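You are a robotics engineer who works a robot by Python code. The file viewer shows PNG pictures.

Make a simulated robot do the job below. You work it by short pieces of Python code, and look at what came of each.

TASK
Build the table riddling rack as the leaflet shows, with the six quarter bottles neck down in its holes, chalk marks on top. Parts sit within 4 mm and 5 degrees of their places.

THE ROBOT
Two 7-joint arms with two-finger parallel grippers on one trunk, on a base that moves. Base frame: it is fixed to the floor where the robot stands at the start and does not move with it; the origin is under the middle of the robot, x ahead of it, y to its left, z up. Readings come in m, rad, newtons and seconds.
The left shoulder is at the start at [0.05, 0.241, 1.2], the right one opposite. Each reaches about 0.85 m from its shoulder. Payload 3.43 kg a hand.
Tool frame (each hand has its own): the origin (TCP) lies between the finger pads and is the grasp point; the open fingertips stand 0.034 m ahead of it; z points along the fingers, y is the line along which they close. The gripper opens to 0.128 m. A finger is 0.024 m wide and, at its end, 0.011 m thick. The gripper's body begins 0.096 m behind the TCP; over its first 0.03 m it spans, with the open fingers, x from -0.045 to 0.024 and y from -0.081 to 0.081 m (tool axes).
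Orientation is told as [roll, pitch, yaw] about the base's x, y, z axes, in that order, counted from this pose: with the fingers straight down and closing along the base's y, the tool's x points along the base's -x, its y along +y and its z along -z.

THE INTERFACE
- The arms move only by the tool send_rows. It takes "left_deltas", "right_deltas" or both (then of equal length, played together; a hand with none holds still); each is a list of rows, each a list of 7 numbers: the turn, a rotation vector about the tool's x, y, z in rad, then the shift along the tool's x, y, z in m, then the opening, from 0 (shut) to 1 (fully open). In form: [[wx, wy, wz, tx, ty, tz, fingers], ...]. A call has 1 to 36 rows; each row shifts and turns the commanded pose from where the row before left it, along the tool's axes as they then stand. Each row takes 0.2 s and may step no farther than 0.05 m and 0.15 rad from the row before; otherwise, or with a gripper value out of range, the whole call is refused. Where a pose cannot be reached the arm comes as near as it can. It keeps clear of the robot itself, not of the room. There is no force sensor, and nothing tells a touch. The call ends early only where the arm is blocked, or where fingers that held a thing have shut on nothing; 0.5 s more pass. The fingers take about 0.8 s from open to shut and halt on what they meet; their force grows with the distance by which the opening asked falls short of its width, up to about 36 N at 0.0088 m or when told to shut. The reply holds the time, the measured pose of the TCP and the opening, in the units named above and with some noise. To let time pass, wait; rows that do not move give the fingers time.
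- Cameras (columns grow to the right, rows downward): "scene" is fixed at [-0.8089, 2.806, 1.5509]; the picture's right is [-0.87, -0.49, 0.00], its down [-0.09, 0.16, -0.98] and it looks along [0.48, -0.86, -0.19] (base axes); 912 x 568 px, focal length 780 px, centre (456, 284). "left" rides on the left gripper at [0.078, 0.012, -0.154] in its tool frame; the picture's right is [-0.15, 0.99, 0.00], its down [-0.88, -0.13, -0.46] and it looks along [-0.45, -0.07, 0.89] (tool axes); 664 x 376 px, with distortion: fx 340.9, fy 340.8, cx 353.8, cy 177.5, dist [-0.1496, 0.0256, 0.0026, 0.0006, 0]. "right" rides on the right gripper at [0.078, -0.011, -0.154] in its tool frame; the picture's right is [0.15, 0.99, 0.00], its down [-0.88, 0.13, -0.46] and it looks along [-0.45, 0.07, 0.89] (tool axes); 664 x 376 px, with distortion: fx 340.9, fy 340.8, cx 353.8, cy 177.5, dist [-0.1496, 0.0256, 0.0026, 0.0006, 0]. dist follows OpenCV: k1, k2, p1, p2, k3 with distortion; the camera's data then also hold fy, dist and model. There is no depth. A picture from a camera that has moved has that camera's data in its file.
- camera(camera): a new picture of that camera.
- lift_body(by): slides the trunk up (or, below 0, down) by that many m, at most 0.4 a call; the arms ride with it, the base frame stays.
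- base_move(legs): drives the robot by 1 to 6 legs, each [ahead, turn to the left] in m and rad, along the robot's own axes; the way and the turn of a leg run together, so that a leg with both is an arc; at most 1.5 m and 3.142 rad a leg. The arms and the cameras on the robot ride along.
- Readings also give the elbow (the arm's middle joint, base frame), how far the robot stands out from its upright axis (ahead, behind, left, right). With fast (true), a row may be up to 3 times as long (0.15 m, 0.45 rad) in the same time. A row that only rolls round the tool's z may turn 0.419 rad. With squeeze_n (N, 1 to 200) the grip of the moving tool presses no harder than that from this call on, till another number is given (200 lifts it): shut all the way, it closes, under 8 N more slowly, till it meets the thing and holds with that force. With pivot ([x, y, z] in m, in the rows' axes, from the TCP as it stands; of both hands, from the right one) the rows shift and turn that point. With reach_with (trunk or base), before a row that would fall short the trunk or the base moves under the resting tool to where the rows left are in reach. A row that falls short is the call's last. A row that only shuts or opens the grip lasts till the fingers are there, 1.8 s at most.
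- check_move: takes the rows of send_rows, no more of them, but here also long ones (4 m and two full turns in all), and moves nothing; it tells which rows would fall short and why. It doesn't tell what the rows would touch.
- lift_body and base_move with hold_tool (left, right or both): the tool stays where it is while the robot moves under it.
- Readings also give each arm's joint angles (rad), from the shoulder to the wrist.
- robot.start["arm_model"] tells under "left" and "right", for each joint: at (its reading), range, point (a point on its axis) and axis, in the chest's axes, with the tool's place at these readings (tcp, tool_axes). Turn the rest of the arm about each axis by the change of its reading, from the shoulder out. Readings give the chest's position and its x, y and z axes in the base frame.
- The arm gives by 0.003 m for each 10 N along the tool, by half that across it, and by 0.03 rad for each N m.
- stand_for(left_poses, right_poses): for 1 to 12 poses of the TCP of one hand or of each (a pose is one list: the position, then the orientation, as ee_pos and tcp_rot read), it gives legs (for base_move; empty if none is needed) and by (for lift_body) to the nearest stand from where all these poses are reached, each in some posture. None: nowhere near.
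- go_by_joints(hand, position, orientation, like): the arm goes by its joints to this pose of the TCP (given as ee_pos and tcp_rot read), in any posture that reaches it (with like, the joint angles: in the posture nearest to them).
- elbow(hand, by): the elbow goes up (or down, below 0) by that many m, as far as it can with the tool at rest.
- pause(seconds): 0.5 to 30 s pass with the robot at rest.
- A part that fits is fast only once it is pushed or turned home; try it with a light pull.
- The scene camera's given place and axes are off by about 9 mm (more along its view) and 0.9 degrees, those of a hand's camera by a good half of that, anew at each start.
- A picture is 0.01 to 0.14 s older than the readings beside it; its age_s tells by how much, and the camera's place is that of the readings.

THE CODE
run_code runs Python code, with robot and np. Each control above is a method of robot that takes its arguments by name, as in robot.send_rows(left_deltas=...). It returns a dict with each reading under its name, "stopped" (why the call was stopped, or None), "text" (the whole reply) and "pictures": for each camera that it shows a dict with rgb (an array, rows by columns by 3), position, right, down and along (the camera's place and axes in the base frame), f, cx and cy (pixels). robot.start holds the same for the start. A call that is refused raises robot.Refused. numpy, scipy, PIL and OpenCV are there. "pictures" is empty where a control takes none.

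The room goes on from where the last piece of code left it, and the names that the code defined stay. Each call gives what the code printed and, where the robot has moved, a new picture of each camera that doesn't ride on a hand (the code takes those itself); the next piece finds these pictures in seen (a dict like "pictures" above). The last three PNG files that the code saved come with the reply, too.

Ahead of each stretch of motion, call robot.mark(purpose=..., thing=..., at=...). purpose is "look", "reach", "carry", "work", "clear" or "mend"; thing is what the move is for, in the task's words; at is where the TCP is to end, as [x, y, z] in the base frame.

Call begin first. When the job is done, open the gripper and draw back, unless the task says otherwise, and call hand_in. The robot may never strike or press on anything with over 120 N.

Request:
begin()

```text
The code runs in /workdir/runs/start0.
clock: 0.0
left_ee_pos: [0.2751, 0.1316, 1.1507]
left_tcp_rot: [0.001, -0.001, -0.001]
left_grip_width: 0.128
left_joint angles: [1.925, 0.663, -1.211, 2.199, -0.984, 1.841, -1.471]
left_elbow: [0.286, 0.4172, 1.2954]
right_ee_pos: [0.2751, -0.4073, 1.0766]
right_tcp_rot: [-0.001, 0.0, -0.001]
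right_grip_width: 0.1281
right_joint angles: [0.644, 1.93, -0.384, 2.241, -1.168, 1.613, -2.642]
right_elbow: [0.0064, -0.5325, 1.2929]
trunk travel left (down, up): [-0.371, 0.03]
robot x, y, heading: [-0.0012, 0.001, 0.002]
stands out: [0.356, 0.28, 0.484, 0.605]
chest position: [0.0001, 0.0002, 1.1993]
chest axes: [[1.0, 0.0, 0.0], [0.0, 1.0, 0.0], [0.0, 0.0, 1.0]]
at 0 s; pictures: scene
```

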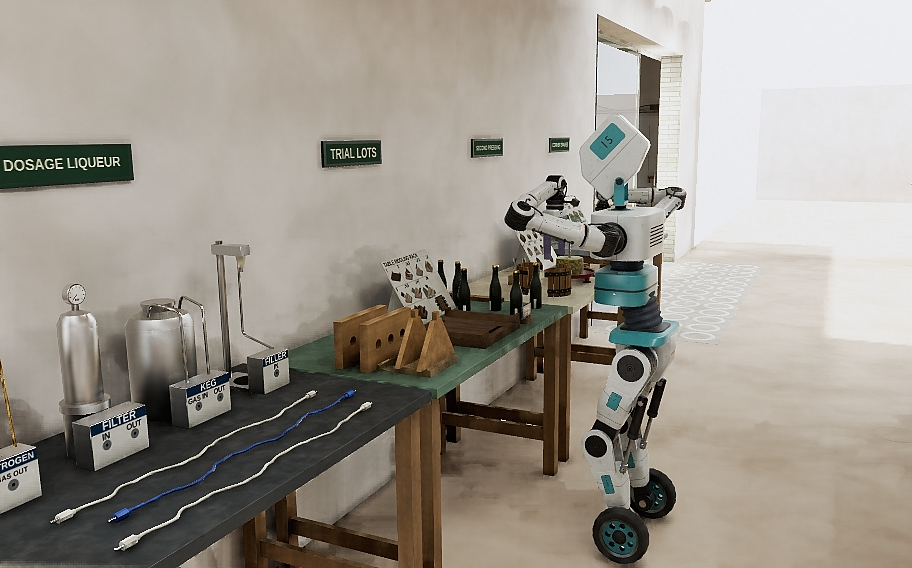

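```python
from PIL import Image
import cv2, json
print(robot.start.keys())
print(robot.start['arm_model'])
pics={}
for c in ['scene','left','right']:
    r=robot.camera(camera=c)
    p=r['pictures'][c]; pics[c]=p
    print({k:v for k,v in p.items() if k!='rgb'})
im=Image.fromarray(pics['scene']['rgb']).crop((300,220,620,420)).resize((1600,1000),Image.LANCZOS); im.save('s.png')
for c in ['left','right']:
    Image.fromarray(pics[c]['rgb']).resize((1328,752),Image.LANCZOS).save(c+'.png')
```

```text
dict_keys(['stopped', 'text', 'clock', 'left_ee_pos', 'left_tcp_rot', 'left_grip_width', 'left_joint angles', 'left_elbow', 'right_ee_pos', 'right_tcp_rot', 'right_grip_width', 'right_joint angles', 'right_elbow', 'trunk travel left (down, up)', 'robot x, y, heading', 'stands out', 'chest position', 'chest axes', 'pictures', 'arm_model'])
{'left': {'at': [1.92457, 0.66392, -1.21056, 2.19981, -0.98454, 1.84185, -1.47044], 'range': [[-1.15192, 2.96706], [-0.40143, 2.56563], [-2.56563, 2.56563], [0.03491, 2.51327], [-2.86234, 2.86234], [-2.00713, 2.00713], [-3.00197, 3.00197]], 'point': [[0.05, 0.1767, 0.0], [0.05, 0.2411, 0.0], [0.1187, 0.2985, 0.0254], [0.2874, 0.4175, 0.0952], [0.2951, 0.3267, 0.1316], [0.2755, 0.1312, 0.1864], [0.2755, 0.1312, 0.1314]], 'axis': [[0.0, -1.0, 0.0], [-0.3465, 0.0, 0.9381], [-0.7388, -0.6163, -0.2729], [0.528, -0.2776, -0.8026], [0.096, 0.9585, -0.2684], [0.995, -0.0997, -0.0002], [0.0003, 0.0007, 1.0]], 'slides': [False, False, False, False, False, False, False], 'tcp': [0.2754, 0.131, -0.0496], 'tool_axes': [[-1.0, -0.0005, 0.0003], [-0.0005, 1.0, -0.0007], [-0.0003, -0.0007, -1.0]]}, 'right': {'at': [0.64403, 1.93051, -0.3838, 2.24135, -1.16728, 1.61251, -2.64243], 'range': [[-1.15192, 2.96706], [-0.40143, 2.56563], [-2.56563, 2.56563], [0.03491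, 2.51327], [-2.86234, 2.86234], [-2.00713, 2.00713], [-3.00197, 3.00197]], 'point': [[0.05, -0.1768, 0.0], [0.05, -0.2412, 0.0], [0.0303, -0.3282, 0.0262], [0.0035, -0.5339, 0.0928], [0.0962, -0.5043, 0.1046], [0.2752, -0.4067, 0.1132], [0.2752, -0.4068, 0.0582]], 'axis': [[0.0, -1.0, 0.0], [-0.7996, 0.0, -0.6005], [-0.2114, -0.936, 0.2815], [-0.2217, 0.3264, 0.9189], [0.8772, 0.4783, 0.0417], [-0.4788, 0.878, 0.0], [0.0, 0.0, -1.0]], 'slides': [False, False, False, False, False, False, False], 'tcp': [0.2752, -0.4068, -0.1228], 'tool_axes': [[-1.0, -0.0001, 0.0], [-0.0001, 1.0, 0.0], [0.0, 0.0, -1.0]]}}
{'position': array([-0.8089,  2.806 ,  1.5509]), 'right': array([-0.8739, -0.4862,  0.    ]), 'down': array([-0.0904,  0.1624, -0.9826]), 'along': array([ 0.4777, -0.8586, -0.1859]), 'f': 780.3, 'cx': 456.0, 'cy': 284.0, 'age_s': 0.034}
{'position': array([0.1983, 0.1431, 1.3041]), 'right': array([1.455e-01, 9.894e-01, 1.000e-04]), 'down': array([ 0.8806, -0.1296,  0.4557]), 'along': array([ 0.4508, -0.0662, -0.8901]), 'f': 340.9, 'cx': 353.8, 'cy': 177.5, 'fy': 340.8, 'dist': array([-0.1496,  0.0256,  0.0026,  0.0006,  0.    ]), 'model': 'radial', 'age_s': 0.039}
{'position': array([ 0.1982, -0.4188,  1.2312]), 'right': array([-1.465e-01,  9.892e-01, -1.000e-04]), 'down': array([0.8805, 0.1304, 0.4558]), 'along': array([ 0.4509,  0.0666, -0.8901]), 'f': 340.9, 'cx': 353.8, 'cy': 177.5, 'fy': 340.8, 'dist': array([-0.1496,  0.0256,  0.0026,  0.0006,  0.    ]), 'model': 'radial', 'age_s': 0.046}
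at 0 s; pictures: s.png, left.png, right.png
```

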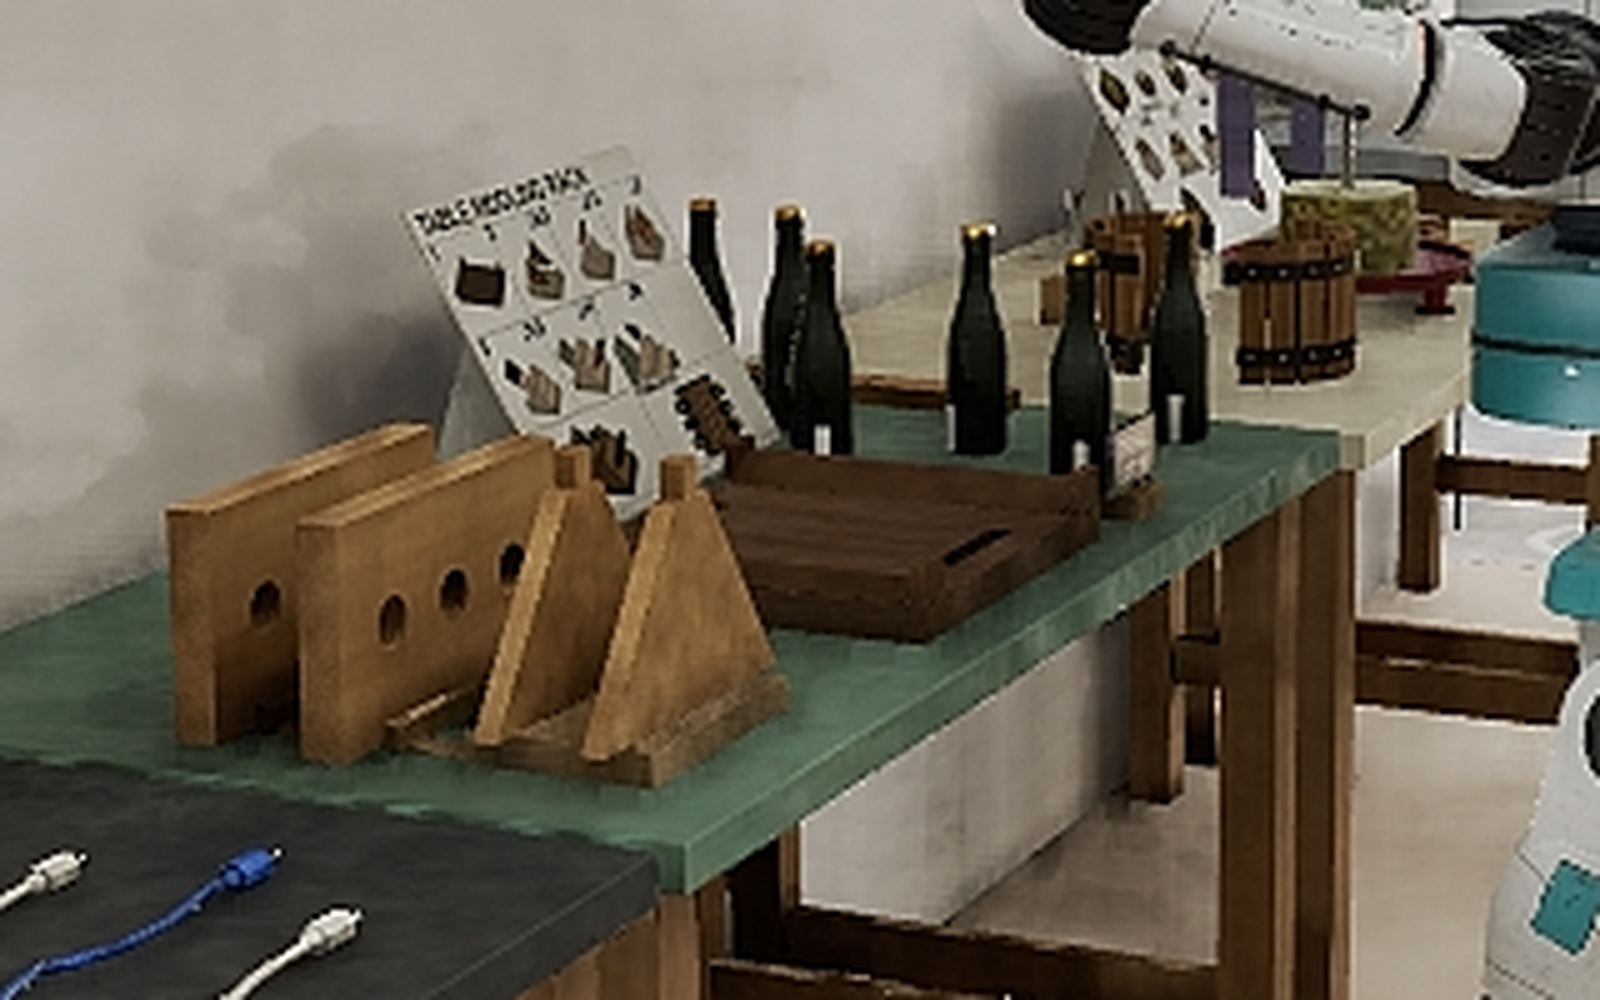

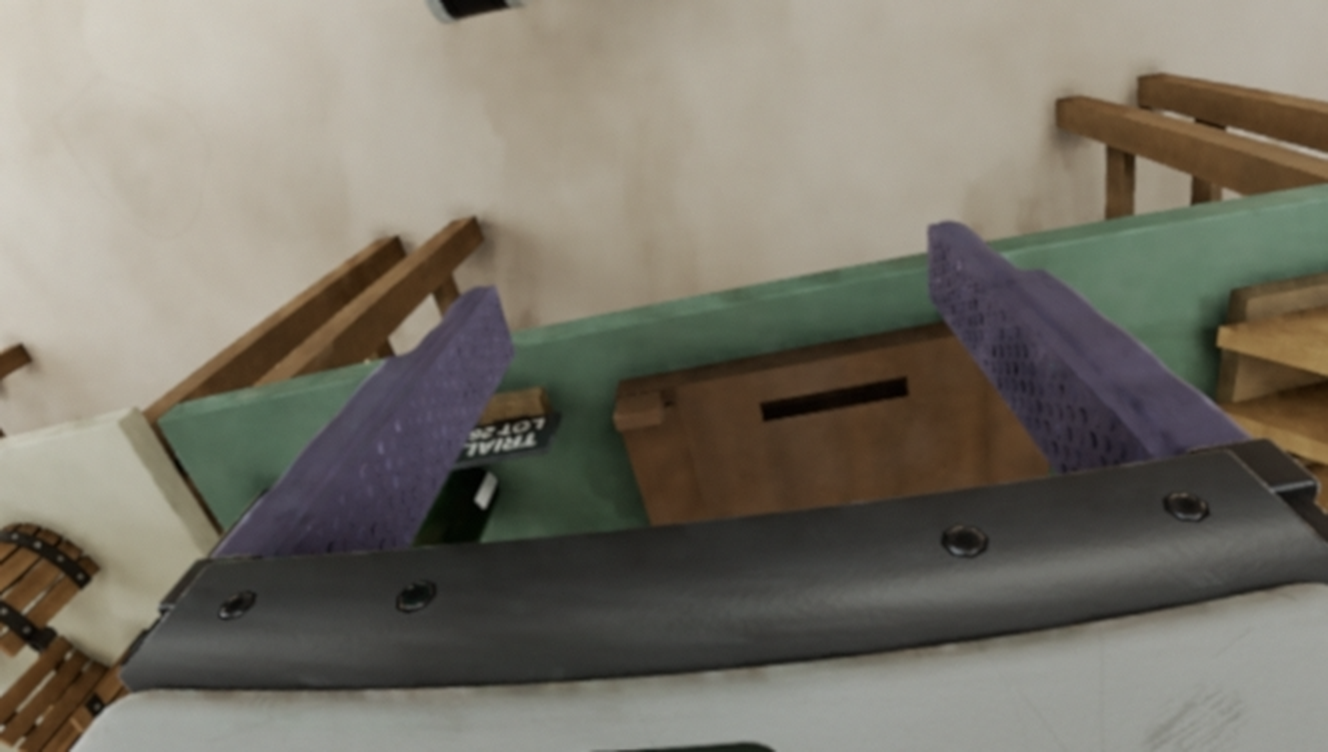

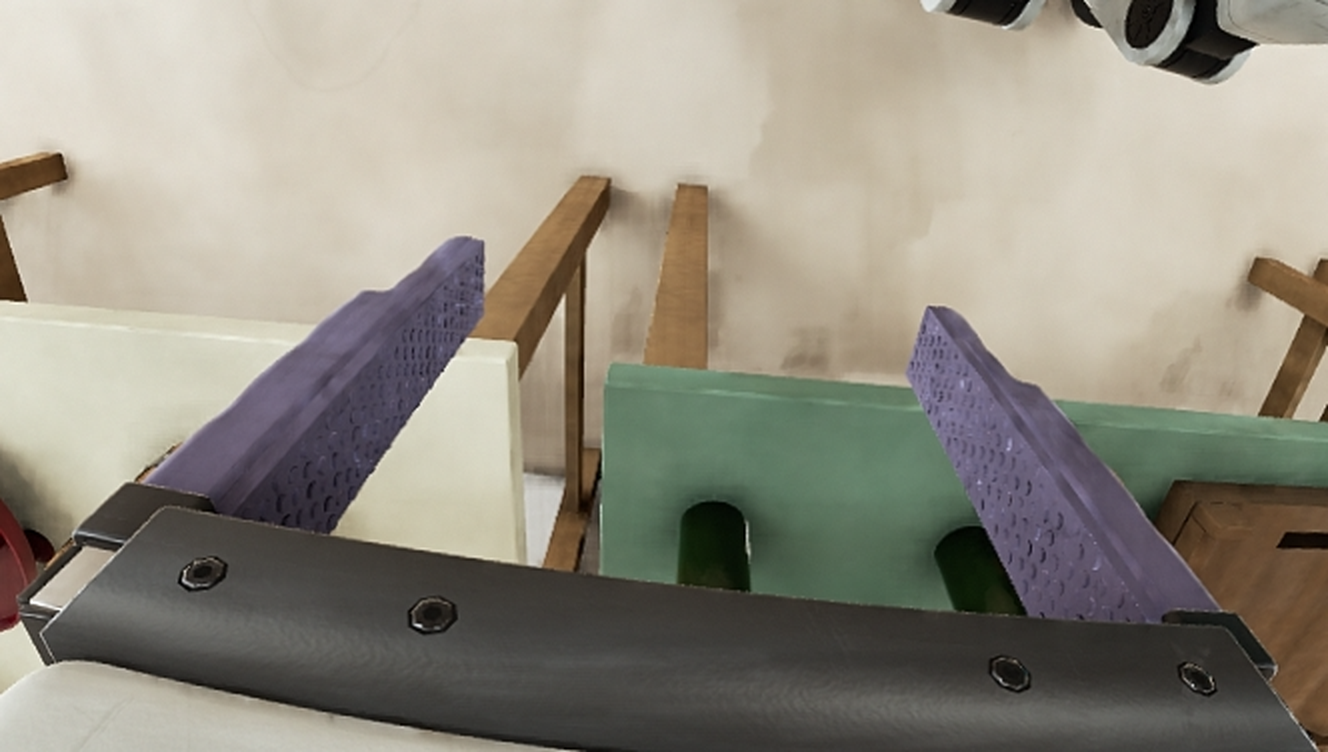

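```python
from scipy.spatial.transform import Rotation as Rot, Slerp
from scipy.optimize import least_squares
np.set_printoptions(precision=4,suppress=True,linewidth=150)
R0=np.diag([-1.,1,-1])
def rpy2R(rpy): return Rot.from_euler('xyz',rpy).as_matrix()@R0
def R2rpy(R): return Rot.from_matrix(R@R0.T).as_euler('xyz')
def Kof(p): return np.array([[p['f'],0,p['cx']],[0,p.get('fy',p['f']),p['cy']],[0,0,1.]])
def Dof(p): return np.array(p.get('dist',np.zeros(5)),float)
def Rc(p):
    M=np.array([p['right'],p['down'],p['along']],float).T
    u,s,vt=np.linalg.svd(M); return u@vt
def ray(p,uv):
    n=cv2.undistortPointsIter(np.array([[uv]],float),Kof(p),Dof(p),None,None,(3,100,1e-10))[0,0]
    d=Rc(p)@np.array([n[0],n[1],1]); return np.array(p['position'],float),d/np.linalg.norm(d)
def onz(p,uv,z):
    o,d=ray(p,uv); return o+d*(z-o[2])/d[2]
def proj(p,P):
    P=np.atleast_2d(np.array(P,float)); Q=(P-p['position'])@Rc(p)
    return cv2.projectPoints(Q,np.zeros(3),np.zeros(3),Kof(p),Dof(p))[0][:,0]
def tri(obs):
    A=np.zeros((3,3));b=np.zeros(3)
    for p,uv in obs:
        o,d=ray(p,uv);M=np.eye(3)-np.outer(d,d);A+=M;b+=M@o
    X=np.linalg.solve(A,b)
    return X,[np.round(proj(p,X)[0]-uv,1) for p,uv in obs]
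S,L,Rr=pics['scene'],pics['left'],pics['right']
print(tri([(S,(568,306.4)),(Rr,(304.5,192)),(L,(80,210))]))
for nm,uv in dict(fl=(438,390),basefl=(485,346),leafL=(381,263),leafR=(425,249)).items():
    for z in (0.72,0.75,0.78): print(nm,z,onz(S,uv,z))
```

```text
(array([ 0.4422, -0.4532,  0.7952]), [array([-3.6, -0.3]), array([ 1.5, -6.5]), array([-5.3, -1.5])])
fl 0.72 [0.4545 0.6586 0.72  ]
fl 0.75 [0.4089 0.7362 0.75  ]
fl 0.78 [0.3633 0.8137 0.78  ]
basefl 0.72 [0.57   0.0869 0.72  ]
basefl 0.75 [0.5203 0.185  0.75  ]
basefl 0.78 [0.4705 0.2832 0.78  ]
leafL 0.72 [ 2.131  -1.4478  0.72  ]
leafL 0.75 [ 2.0248 -1.2943  0.75  ]
leafL 0.78 [ 1.9187 -1.1407  0.78  ]
leafR 0.72 [ 2.2173 -2.1544  0.72  ]
leafR 0.75 [ 2.108  -1.9753  0.75  ]
leafR 0.78 [ 1.9988 -1.7962  0.78  ]
at 0 s; pictures: none, as the robot has not moved
```

```python
def c2(u,v): return (300+u/5,220+v/5)
for nm,uv in dict(fr=c2(1340,432),fl=c2(688,845),leafBR=c2(785,445),basefl=c2(930,640),basefr=c2(1100,545),stand_fl=c2(655,788),stand_fr=c2(790,712),b1=c2(335,765),b2=c2(215,745),bot1=c2(1180,440),bot2=c2(975,450),back=c2(160,572)).items():
    print(nm,onz(S,uv,0.77),onz(S,uv,0.79))
print(onz(Rr,(304.5,192),0.78),onz(L,(80,210),0.78),onz(L,(660,100),0.78))
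# averaged scene
acc=[robot.camera(camera='scene')['pictures']['scene']['rgb'].astype(float) for i in range(6)]
A=np.mean(acc,0).astype(np.uint8)
Image.fromarray(A).crop((375,240,465,330)).resize((1080,1080),Image.BICUBIC).save('s.png')
```

```text
fr [ 0.4666 -0.5635  0.77  ] [ 0.4339 -0.4772  0.79  ]
fl [0.3845 0.78   0.77  ] [0.354  0.8319 0.79  ]
leafBR [ 0.8929 -0.2623  0.77  ] [ 0.8493 -0.1837  0.79  ]
basefl [0.4709 0.274  0.77  ] [0.4381 0.3389 0.79  ]
basefr [ 0.4816 -0.0567  0.77  ] [0.4485 0.0167 0.79  ]
stand_fl [0.4633 0.6887 0.77  ] [0.4308 0.7429 0.79  ]
stand_fr [0.4708 0.4915 0.77  ] [0.438  0.5507 0.79  ]
b1 [0.6773 0.7495 0.77  ] [0.6392 0.8022 0.79  ]
b2 [0.7758 0.7518 0.77  ] [0.7352 0.8044 0.79  ]
bot1 [ 0.5835 -0.4588  0.77  ] [ 0.5479 -0.3752  0.79  ]
bot2 [ 0.7307 -0.3284  0.77  ] [ 0.6912 -0.2481  0.79  ]
back [1.1038 0.3918 0.77  ] [1.0548 0.4537 0.79  ]
[ 0.4623 -0.4558  0.78  ] [ 0.4545 -0.4595  0.78  ] [0.3883 0.6609 0.78  ]
at 0 s; pictures: s.png
```

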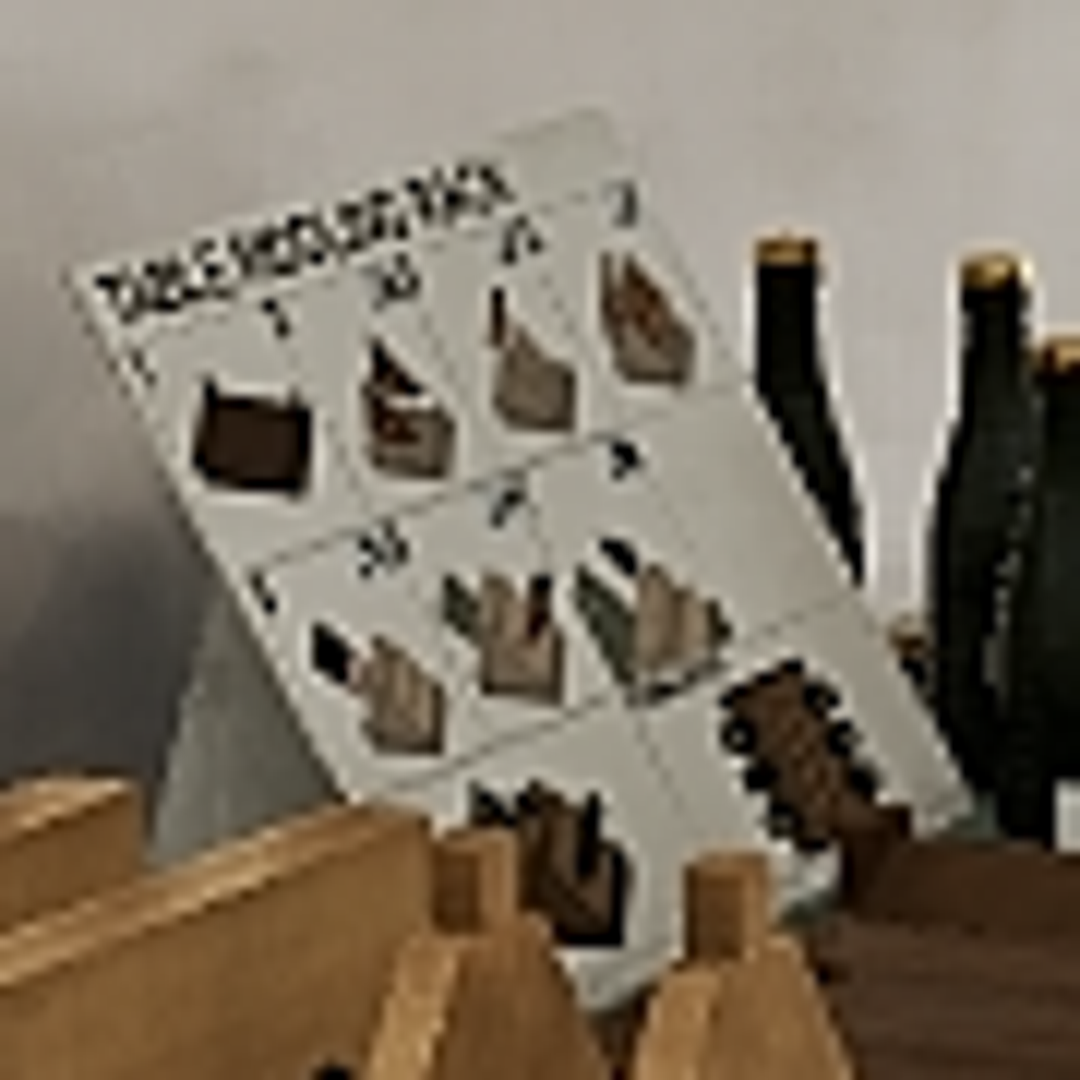

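```python
state={'last':robot.start}
CMD={}
def meas(h,r=None):
    r=r or state['last']; return np.array(r[h+'_ee_pos'],float),rpy2R(r[h+'_tcp_rot'])
for h in ('left','right'):
    p,R=meas(h); CMD[h]=[p,R,1.0]
def resync(h):
    rs=[robot.camera(camera=h) for i in range(4)]
    if h+'_ee_pos' in rs[0]:
        CMD[h][0]=np.mean([r[h+'_ee_pos'] for r in rs],0); CMD[h][1]=Rot.from_matrix([rpy2R(r[h+'_tcp_rot']) for r in rs]).mean().as_matrix()
    else: CMD[h][0],CMD[h][1]=meas(h)
def lerpP(a,b,t):
    dR=Rot.from_matrix(a[1].T@b[1]).as_rotvec()
    return [a[0]+(b[0]-a[0])*t, a[1]@Rot.from_rotvec(dR*t).as_matrix(), a[2]+(b[2]-a[2])*t]
def plan(start,wps,v=0.035,w=0.12,blend=0.04,ease=True,n=None):
    P=[start]
    for q in wps:
        q=list(q)+[None]*(3-len(q))
        P.append([np.array(q[0],float) if q[0] is not None else P[-1][0], q[1] if q[1] is not None else P[-1][1], q[2] if q[2] is not None else P[-1][2]])
    D=[P[0]]
    cur=P[0]
    for i in range(1,len(P)):
        if i<len(P)-1 and blend>0:
            l0=np.linalg.norm(P[i][0]-P[i-1][0]);l1=np.linalg.norm(P[i+1][0]-P[i][0])
            a=lerpP(P[i],P[i-1],min(0.45,blend/max(l0,1e-6)));b=lerpP(P[i],P[i+1],min(0.45,blend/max(l1,1e-6)))
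            for t in np.linspace(0,1,30)[1:]: D.append(lerpP(cur,a,t))
            for t in np.linspace(0,1,20)[1:]: D.append(lerpP(lerpP(a,P[i],t),lerpP(P[i],b,t),t))
            cur=b
        else:
            for t in np.linspace(0,1,30)[1:]: D.append(lerpP(cur,P[i],t))
            cur=P[i]
    c=[0]
    for a,b in zip(D[:-1],D[1:]):
        c.append(c[-1]+max(np.linalg.norm(b[0]-a[0])/v,np.linalg.norm(Rot.from_matrix(a[1].T@b[1]).as_rotvec())/w,abs(b[2]-a[2])/0.25,1e-9))
    c=np.array(c);T=c[-1]
    if n is None: n=max(1,int(np.ceil(T+(2 if ease else 0))))
    sp=np.ones(n)
    if ease:
        for k,f in enumerate((0.35,0.7)):
            if k<n: sp[k]=min(sp[k],f); sp[-1-k]=min(sp[-1-k],f)
    s=np.cumsum(sp)/sp.sum()*T
    out=[]
    for x in s:
        j=min(max(np.searchsorted(c,x),1),len(c)-1); out.append(lerpP(D[j-1],D[j],min(1,(x-c[j-1])/(c[j]-c[j-1]))))
    return out
def torows(start,poses):
    rows=[];a=start
    for b in poses:
        rows.append([*Rot.from_matrix(a[1].T@b[1]).as_rotvec(),*(a[1].T@(b[0]-a[0])),float(np.clip(b[2],0,1))]);a=b
    return [[float(x) for x in r] for r in rows]
def report(r,hs):
    for h in hs:
        p,R=meas(h,r)
        print(h,'pos',p,'rpy',np.degrees(r[h+'_tcp_rot']).round(1),'grip',r[h+'_grip_width'],'err mm',((p-CMD[h][0])*1000).round(1),'deg',np.degrees(Rot.from_matrix(R@CMD[h][1].T).as_rotvec()).round(2),'q',np.round(r[h+'_joint angles'],2))
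    if r['stopped']: print('STOPPED',r['stopped'])
def play(tr,quiet=False,**kw):
    n=max(len(v) for v in tr.values())
    for h in tr: tr[h]=tr[h]+[tr[h][-1]]*(n-len(tr[h]))
    for i in range(0,n,36):
        r=robot.send_rows(**{h+'_deltas':torows(CMD[h],tr[h][i:i+36]) for h in tr},**kw)
        state['last']=r
        for h in tr: CMD[h]=[x.copy() if hasattr(x,'copy') else x for x in tr[h][i:i+36][-1]]
        if r['stopped']: break
    if not quiet or r['stopped']: report(r,tr.keys())
    if r['stopped']:
        print(r['text'])
        for h in tr: CMD[h][0],CMD[h][1]=meas(h,r)
    return r
def go(h,wps,v=0.035,w=0.12,blend=0.04,ease=True,**kw):
    return play({h:plan(CMD[h],wps,v,w,blend,ease)},**kw)
def chk(h,wps,start=None):
    tr=plan(CMD[h],wps,0.05,0.15,0.04,False)
    if len(tr)>36: tr=plan(CMD[h],wps,0.05,0.15,0.04,False,n=36)
    r=robot.check_move(**{h+'_deltas':torows(CMD[h],tr)}); print(len(tr),r['text']); return r
PICS={}
def snap(c,name=None,n=4,scale=2,rot=True,save=True):
    rs=[robot.camera(camera=c) for i in range(n)]
    ps=[r['pictures'][c] for r in rs]
    p=dict(ps[-1]); p['rgb']=np.mean([q['rgb'].astype(float) for q in ps],0).round().astype(np.uint8)
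    for k in ('position','right','down','along'): p[k]=np.mean([q[k] for q in ps],0)
    p['cam']=c
    if c!='scene':
        if c+'_ee_pos' in rs[0]:
            p['tcp']=np.mean([r[c+'_ee_pos'] for r in rs],0); p['R']=Rot.from_matrix([rpy2R(r[c+'_tcp_rot']) for r in rs]).mean().as_matrix()
        else: p['tcp'],p['R']=meas(c)
    name=name or c; PICS[name]=p
    if save:
        im=Image.fromarray(p['rgb']); im=im.resize((im.width*scale,im.height*scale),Image.BICUBIC); im.save(name+'.png')
    return p
def Rd(pitch=0,yaw=0,roll=0): return rpy2R(np.radians([roll,-pitch,yaw]))  # pitch>0: fingers tilt forward
chk('left',[([0.44,0.14,1.14],Rd(5)),([0.72,0.08,1.05],Rd(42))])
robot.mark(purpose='look',thing='leaflet and base of the rack',at=[0.44,0.14,1.14])
r=go('left',[([0.44,0.14,1.14],Rd(5))])
print(r['text'], r['pictures'].keys())
p=snap('left','L1'); print(p['tcp'])
```

```text
10 every row is in reach
left pos [0.4395 0.1381 1.137 ] rpy [-0.2 -4.9 -0.1] grip 0.128 err mm [-0.5 -1.9 -3. ] deg [-0.23  0.07 -0.08] q [ 1.9   0.61 -1.44  1.75 -1.31  1.8  -1.96]
clock: 1.9
left_ee_pos: [0.4395, 0.1381, 1.137]
left_tcp_rot: [-0.004, -0.086, -0.001]
left_grip_width: 0.128
left_joint angles: [1.902, 0.609, -1.438, 1.752, -1.314, 1.796, -1.957]
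left_elbow: [0.297, 0.4022, 1.2878]
right_ee_pos: [0.2751, -0.4074, 1.0766]
right_tcp_rot: [-0.001, 0.0, -0.001]
right_grip_width: 0.1281
right_joint angles: [0.644, 1.93, -0.384, 2.241, -1.168, 1.613, -2.642]
right_elbow: [0.0048, -0.5322, 1.2914]
left joints allow a turn about the tool's z of: [1.047, -5.411]
trunk travel left (down, up): [-0.371, 0.03]
robot x, y, heading: [-0.0012, 0.001, 0.002]
stands out: [0.477, 0.28, 0.465, 0.605]
chest position: [0.0001, 0.0001, 1.1994]
chest axes: [[1.0, 0.0, 0.0], [0.0, 1.0, 0.0001], [0.0, -0.0001, 1.0]] dict_keys([])
[0.4395 0.1381 1.137 ]
at 2 s; pictures: scene, L1.png
```

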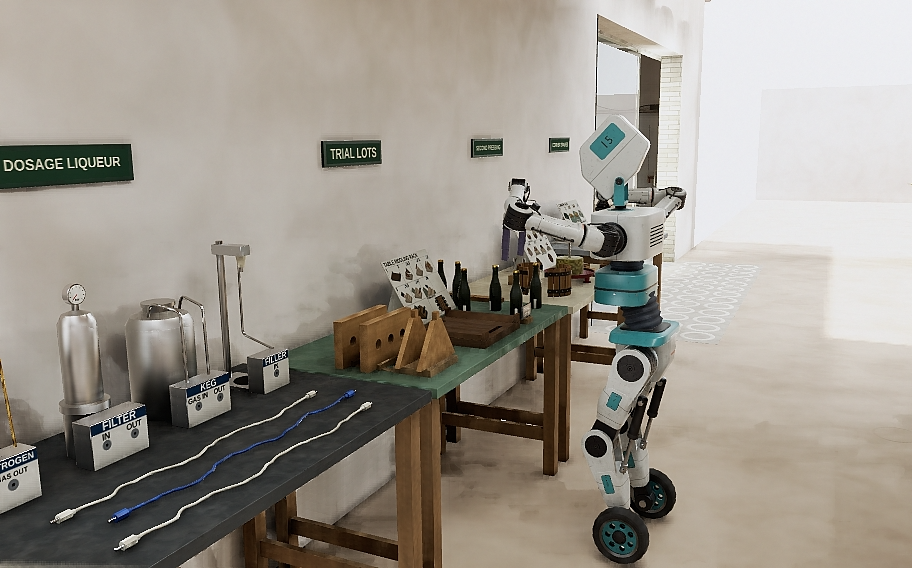

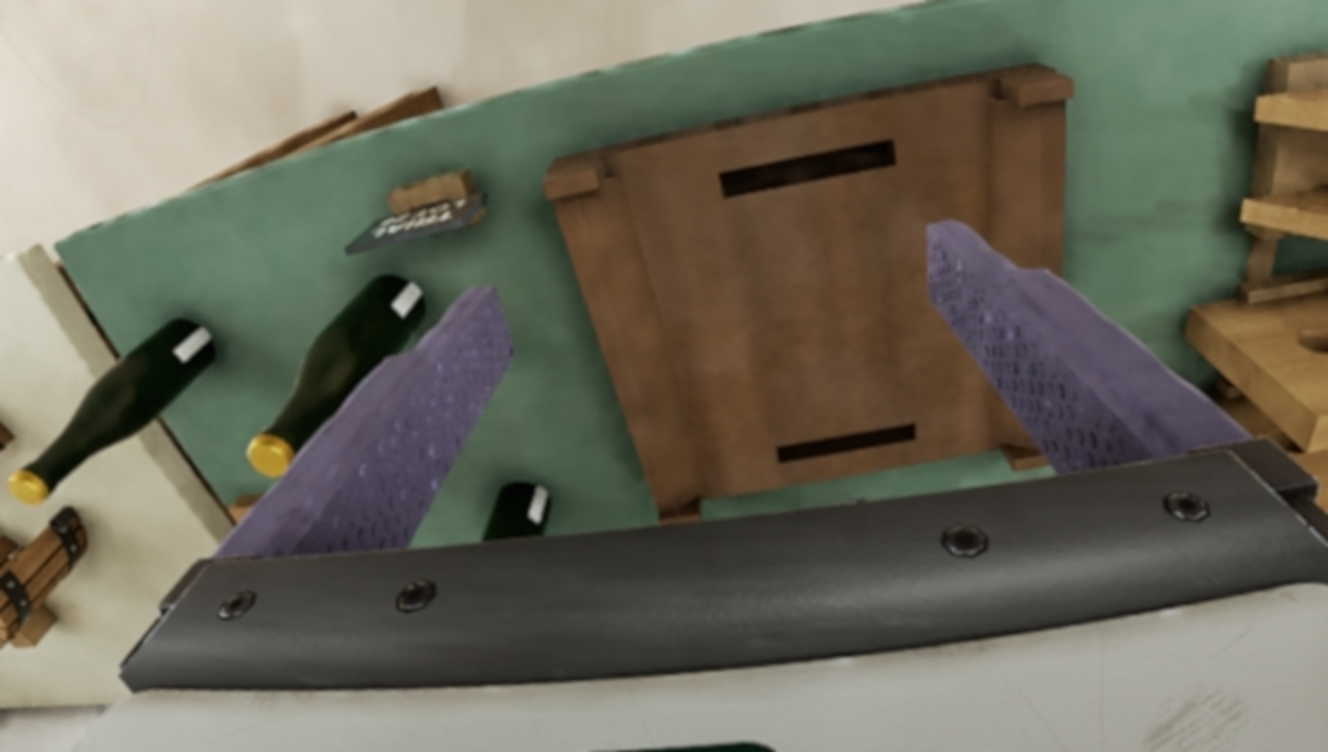

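```python
r=robot.camera(camera='left'); print(r.keys(), r['text'])
MOUNT={}
for h in ('left','right'):
    p=pics[h]; t,R=meas(h,robot.start)
    MOUNT[h]=(R.T@(p['position']-t),R.T@Rc(p)); print(MOUNT[h])
for i in range(5):
    p=robot.camera(camera='left')['pictures']['left']; R=Rc(p)@MOUNT['left'][1].T; print(p['position']-R@MOUNT['left'][0],np.degrees(R2rpy(R)))
chk('right',[([0.50,-0.25,1.15],Rd(10)),([0.73,0.07,1.06],Rd(42))])
chk('left',[([0.47,0.58,1.16],Rd(5))])
```

```text
dict_keys(['stopped', 'text', 'taken', 'pictures']) taken
(array([ 0.0767,  0.0116, -0.1535]), array([[-0.1445, -0.8812, -0.45  ],
       [ 0.9895, -0.1282, -0.0666],
       [ 0.001 , -0.4549,  0.8905]]))
(array([ 0.0769, -0.0117, -0.1546]), array([[ 0.1475, -0.8804, -0.4508],
       [ 0.9891,  0.1308,  0.068 ],
       [-0.0009, -0.4559,  0.89  ]]))
[0.4406 0.1383 1.1383] [-0.1341 -4.8774 -0.176 ]
[0.4406 0.1383 1.1383] [-0.1341 -4.8774 -0.176 ]
[0.4406 0.1383 1.1383] [-0.1341 -4.8774 -0.176 ]
[0.4406 0.1383 1.1383] [-0.1341 -4.8774 -0.176 ]
[0.4406 0.1383 1.1383] [-0.1341 -4.8774 -0.176 ]
14 right hand would fall short: row 14 (row 14: the arm would meet the robot's body; short by 0.009 m and 0.017 rad; no clear posture reaches the last pose from here; it does with the base 0.1 m ahead and 0.0 to the left and the trunk moved by -0.15; it does with the tool turned by [0.14, -0.192, 0.122] rad about the base axes; with reach_with the robot looks for a place from which the rows are in reach)
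9 left hand would fall short: row 8, 9 (row 8: joint 7 at its end (1 is at the shoulder); short by 0.027 m and 0.0 rad; another posture of the arm reaches the last pose; with reach_with the robot looks for a place from which the rows are in reach)
at 2 s; pictures: scene
```

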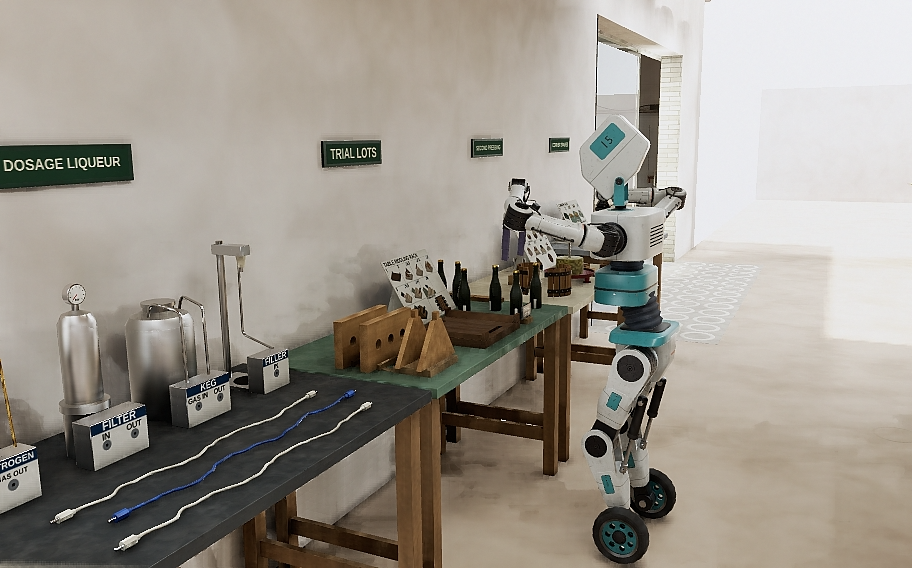

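```python
robot.mark(purpose='look',thing='leaflet',at=[0.70,0.09,1.06])
r=go('left',[([0.70,0.09,1.06],Rd(42))])
p=snap('left','L2',n=8,save=False)
def undist(p,scale=2,f=None,rot=0,size=None,center=None):
    # virtual pinhole view, rolled by rot degrees, optionally aimed at pixel center
    f=(f or 341)*scale; W,H=size or (int(700*scale),int(400*scale))
    Rv=np.eye(3)
    if center is not None:
        o,d=ray(p,center); d=Rc(p).T@d; ax=np.cross([0,0,1],d); Rv=Rot.from_rotvec(ax/ (np.linalg.norm(ax)+1e-12)*np.arccos(d[2])).as_matrix()
    Rv=Rv@Rot.from_euler('z',rot,degrees=True).as_matrix()
    Kn=np.array([[f,0,W/2],[0,f,H/2],[0,0,1]])
    m1,m2=cv2.initUndistortRectifyMap(Kof(p),Dof(p),Rv.T,Kn,(W,H),cv2.CV_32FC1)
    return cv2.remap(p['rgb'],m1,m2,cv2.INTER_CUBIC)
def sharpen(a,s=1.0,k=1.2):
    a=a.astype(np.float32); return np.clip(a+k*(a-cv2.GaussianBlur(a,(0,0),s)),0,255).astype(np.uint8)
Image.fromarray(sharpen(p['rgb'])).resize((1992,1128),Image.BICUBIC).rotate(180).save('L2.png')
```

```text
left pos [0.6986 0.0907 1.058 ] rpy [  0.1 -41.8   0.1] grip 0.128 err mm [-1.4  0.7 -2. ] deg [0.09 0.23 0.19] q [ 1.69  0.32 -1.66  1.26 -2.07  1.16 -2.06]
at 4 s; pictures: scene, L2.png
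```

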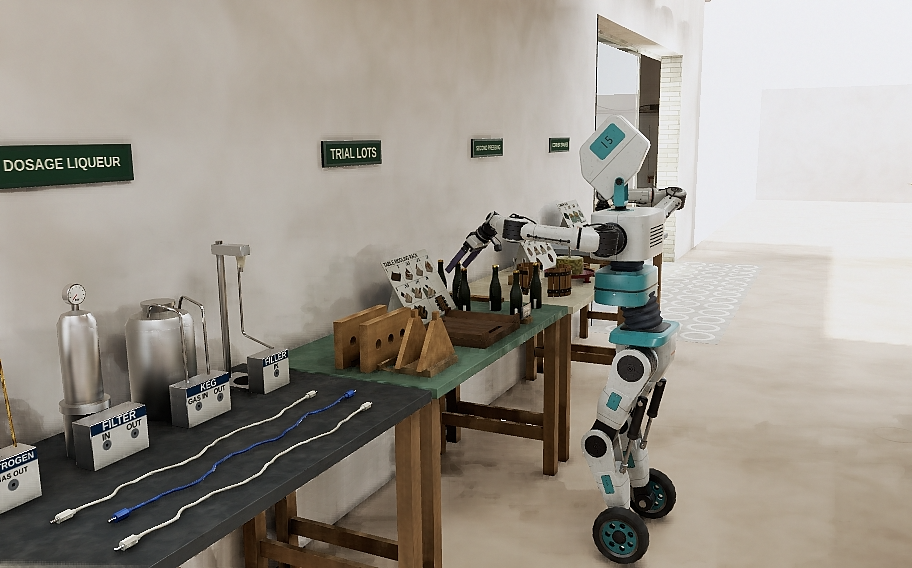

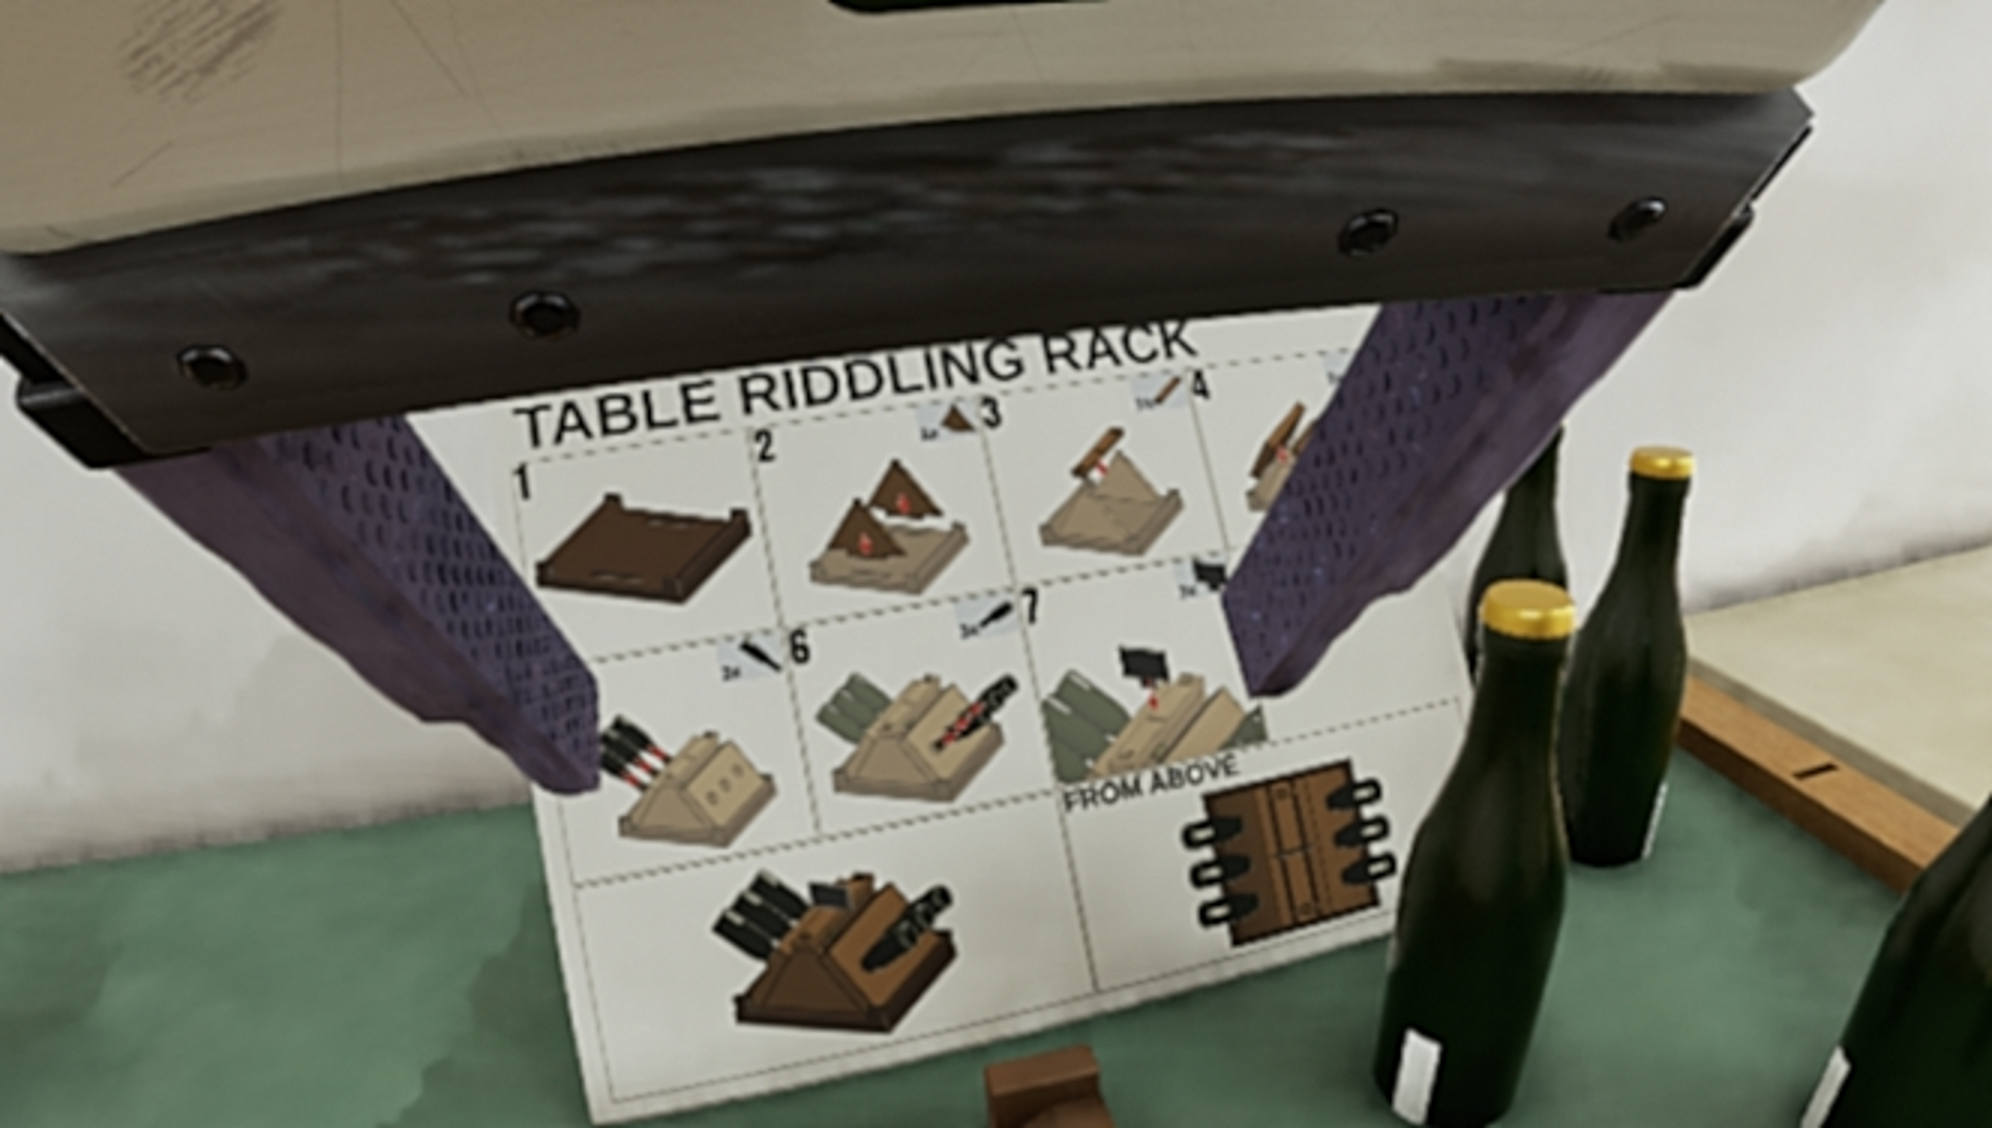

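```python
p=snap('left','L2',n=24,save=False)
def deconv(a,s=1.0,it=20):
    a=a.astype(np.float32)/255+1e-3;e=a.copy()
    for i in range(it): e=e*cv2.GaussianBlur(a/(cv2.GaussianBlur(e,(0,0),s)+1e-6),(0,0),s)
    return np.clip(e*255,0,255).astype(np.uint8)
d=deconv(p['rgb'],0.95,30)[::-1,::-1]
Image.fromarray(d).crop((165,110,465,290)).resize((1800,1080),Image.BICUBIC).save('a.png')
Image.fromarray(d).crop((215,240,485,360)).resize((1890,840),Image.BICUBIC).save('b.png')
```

```text
at 4 s; pictures: a.png, b.png
```

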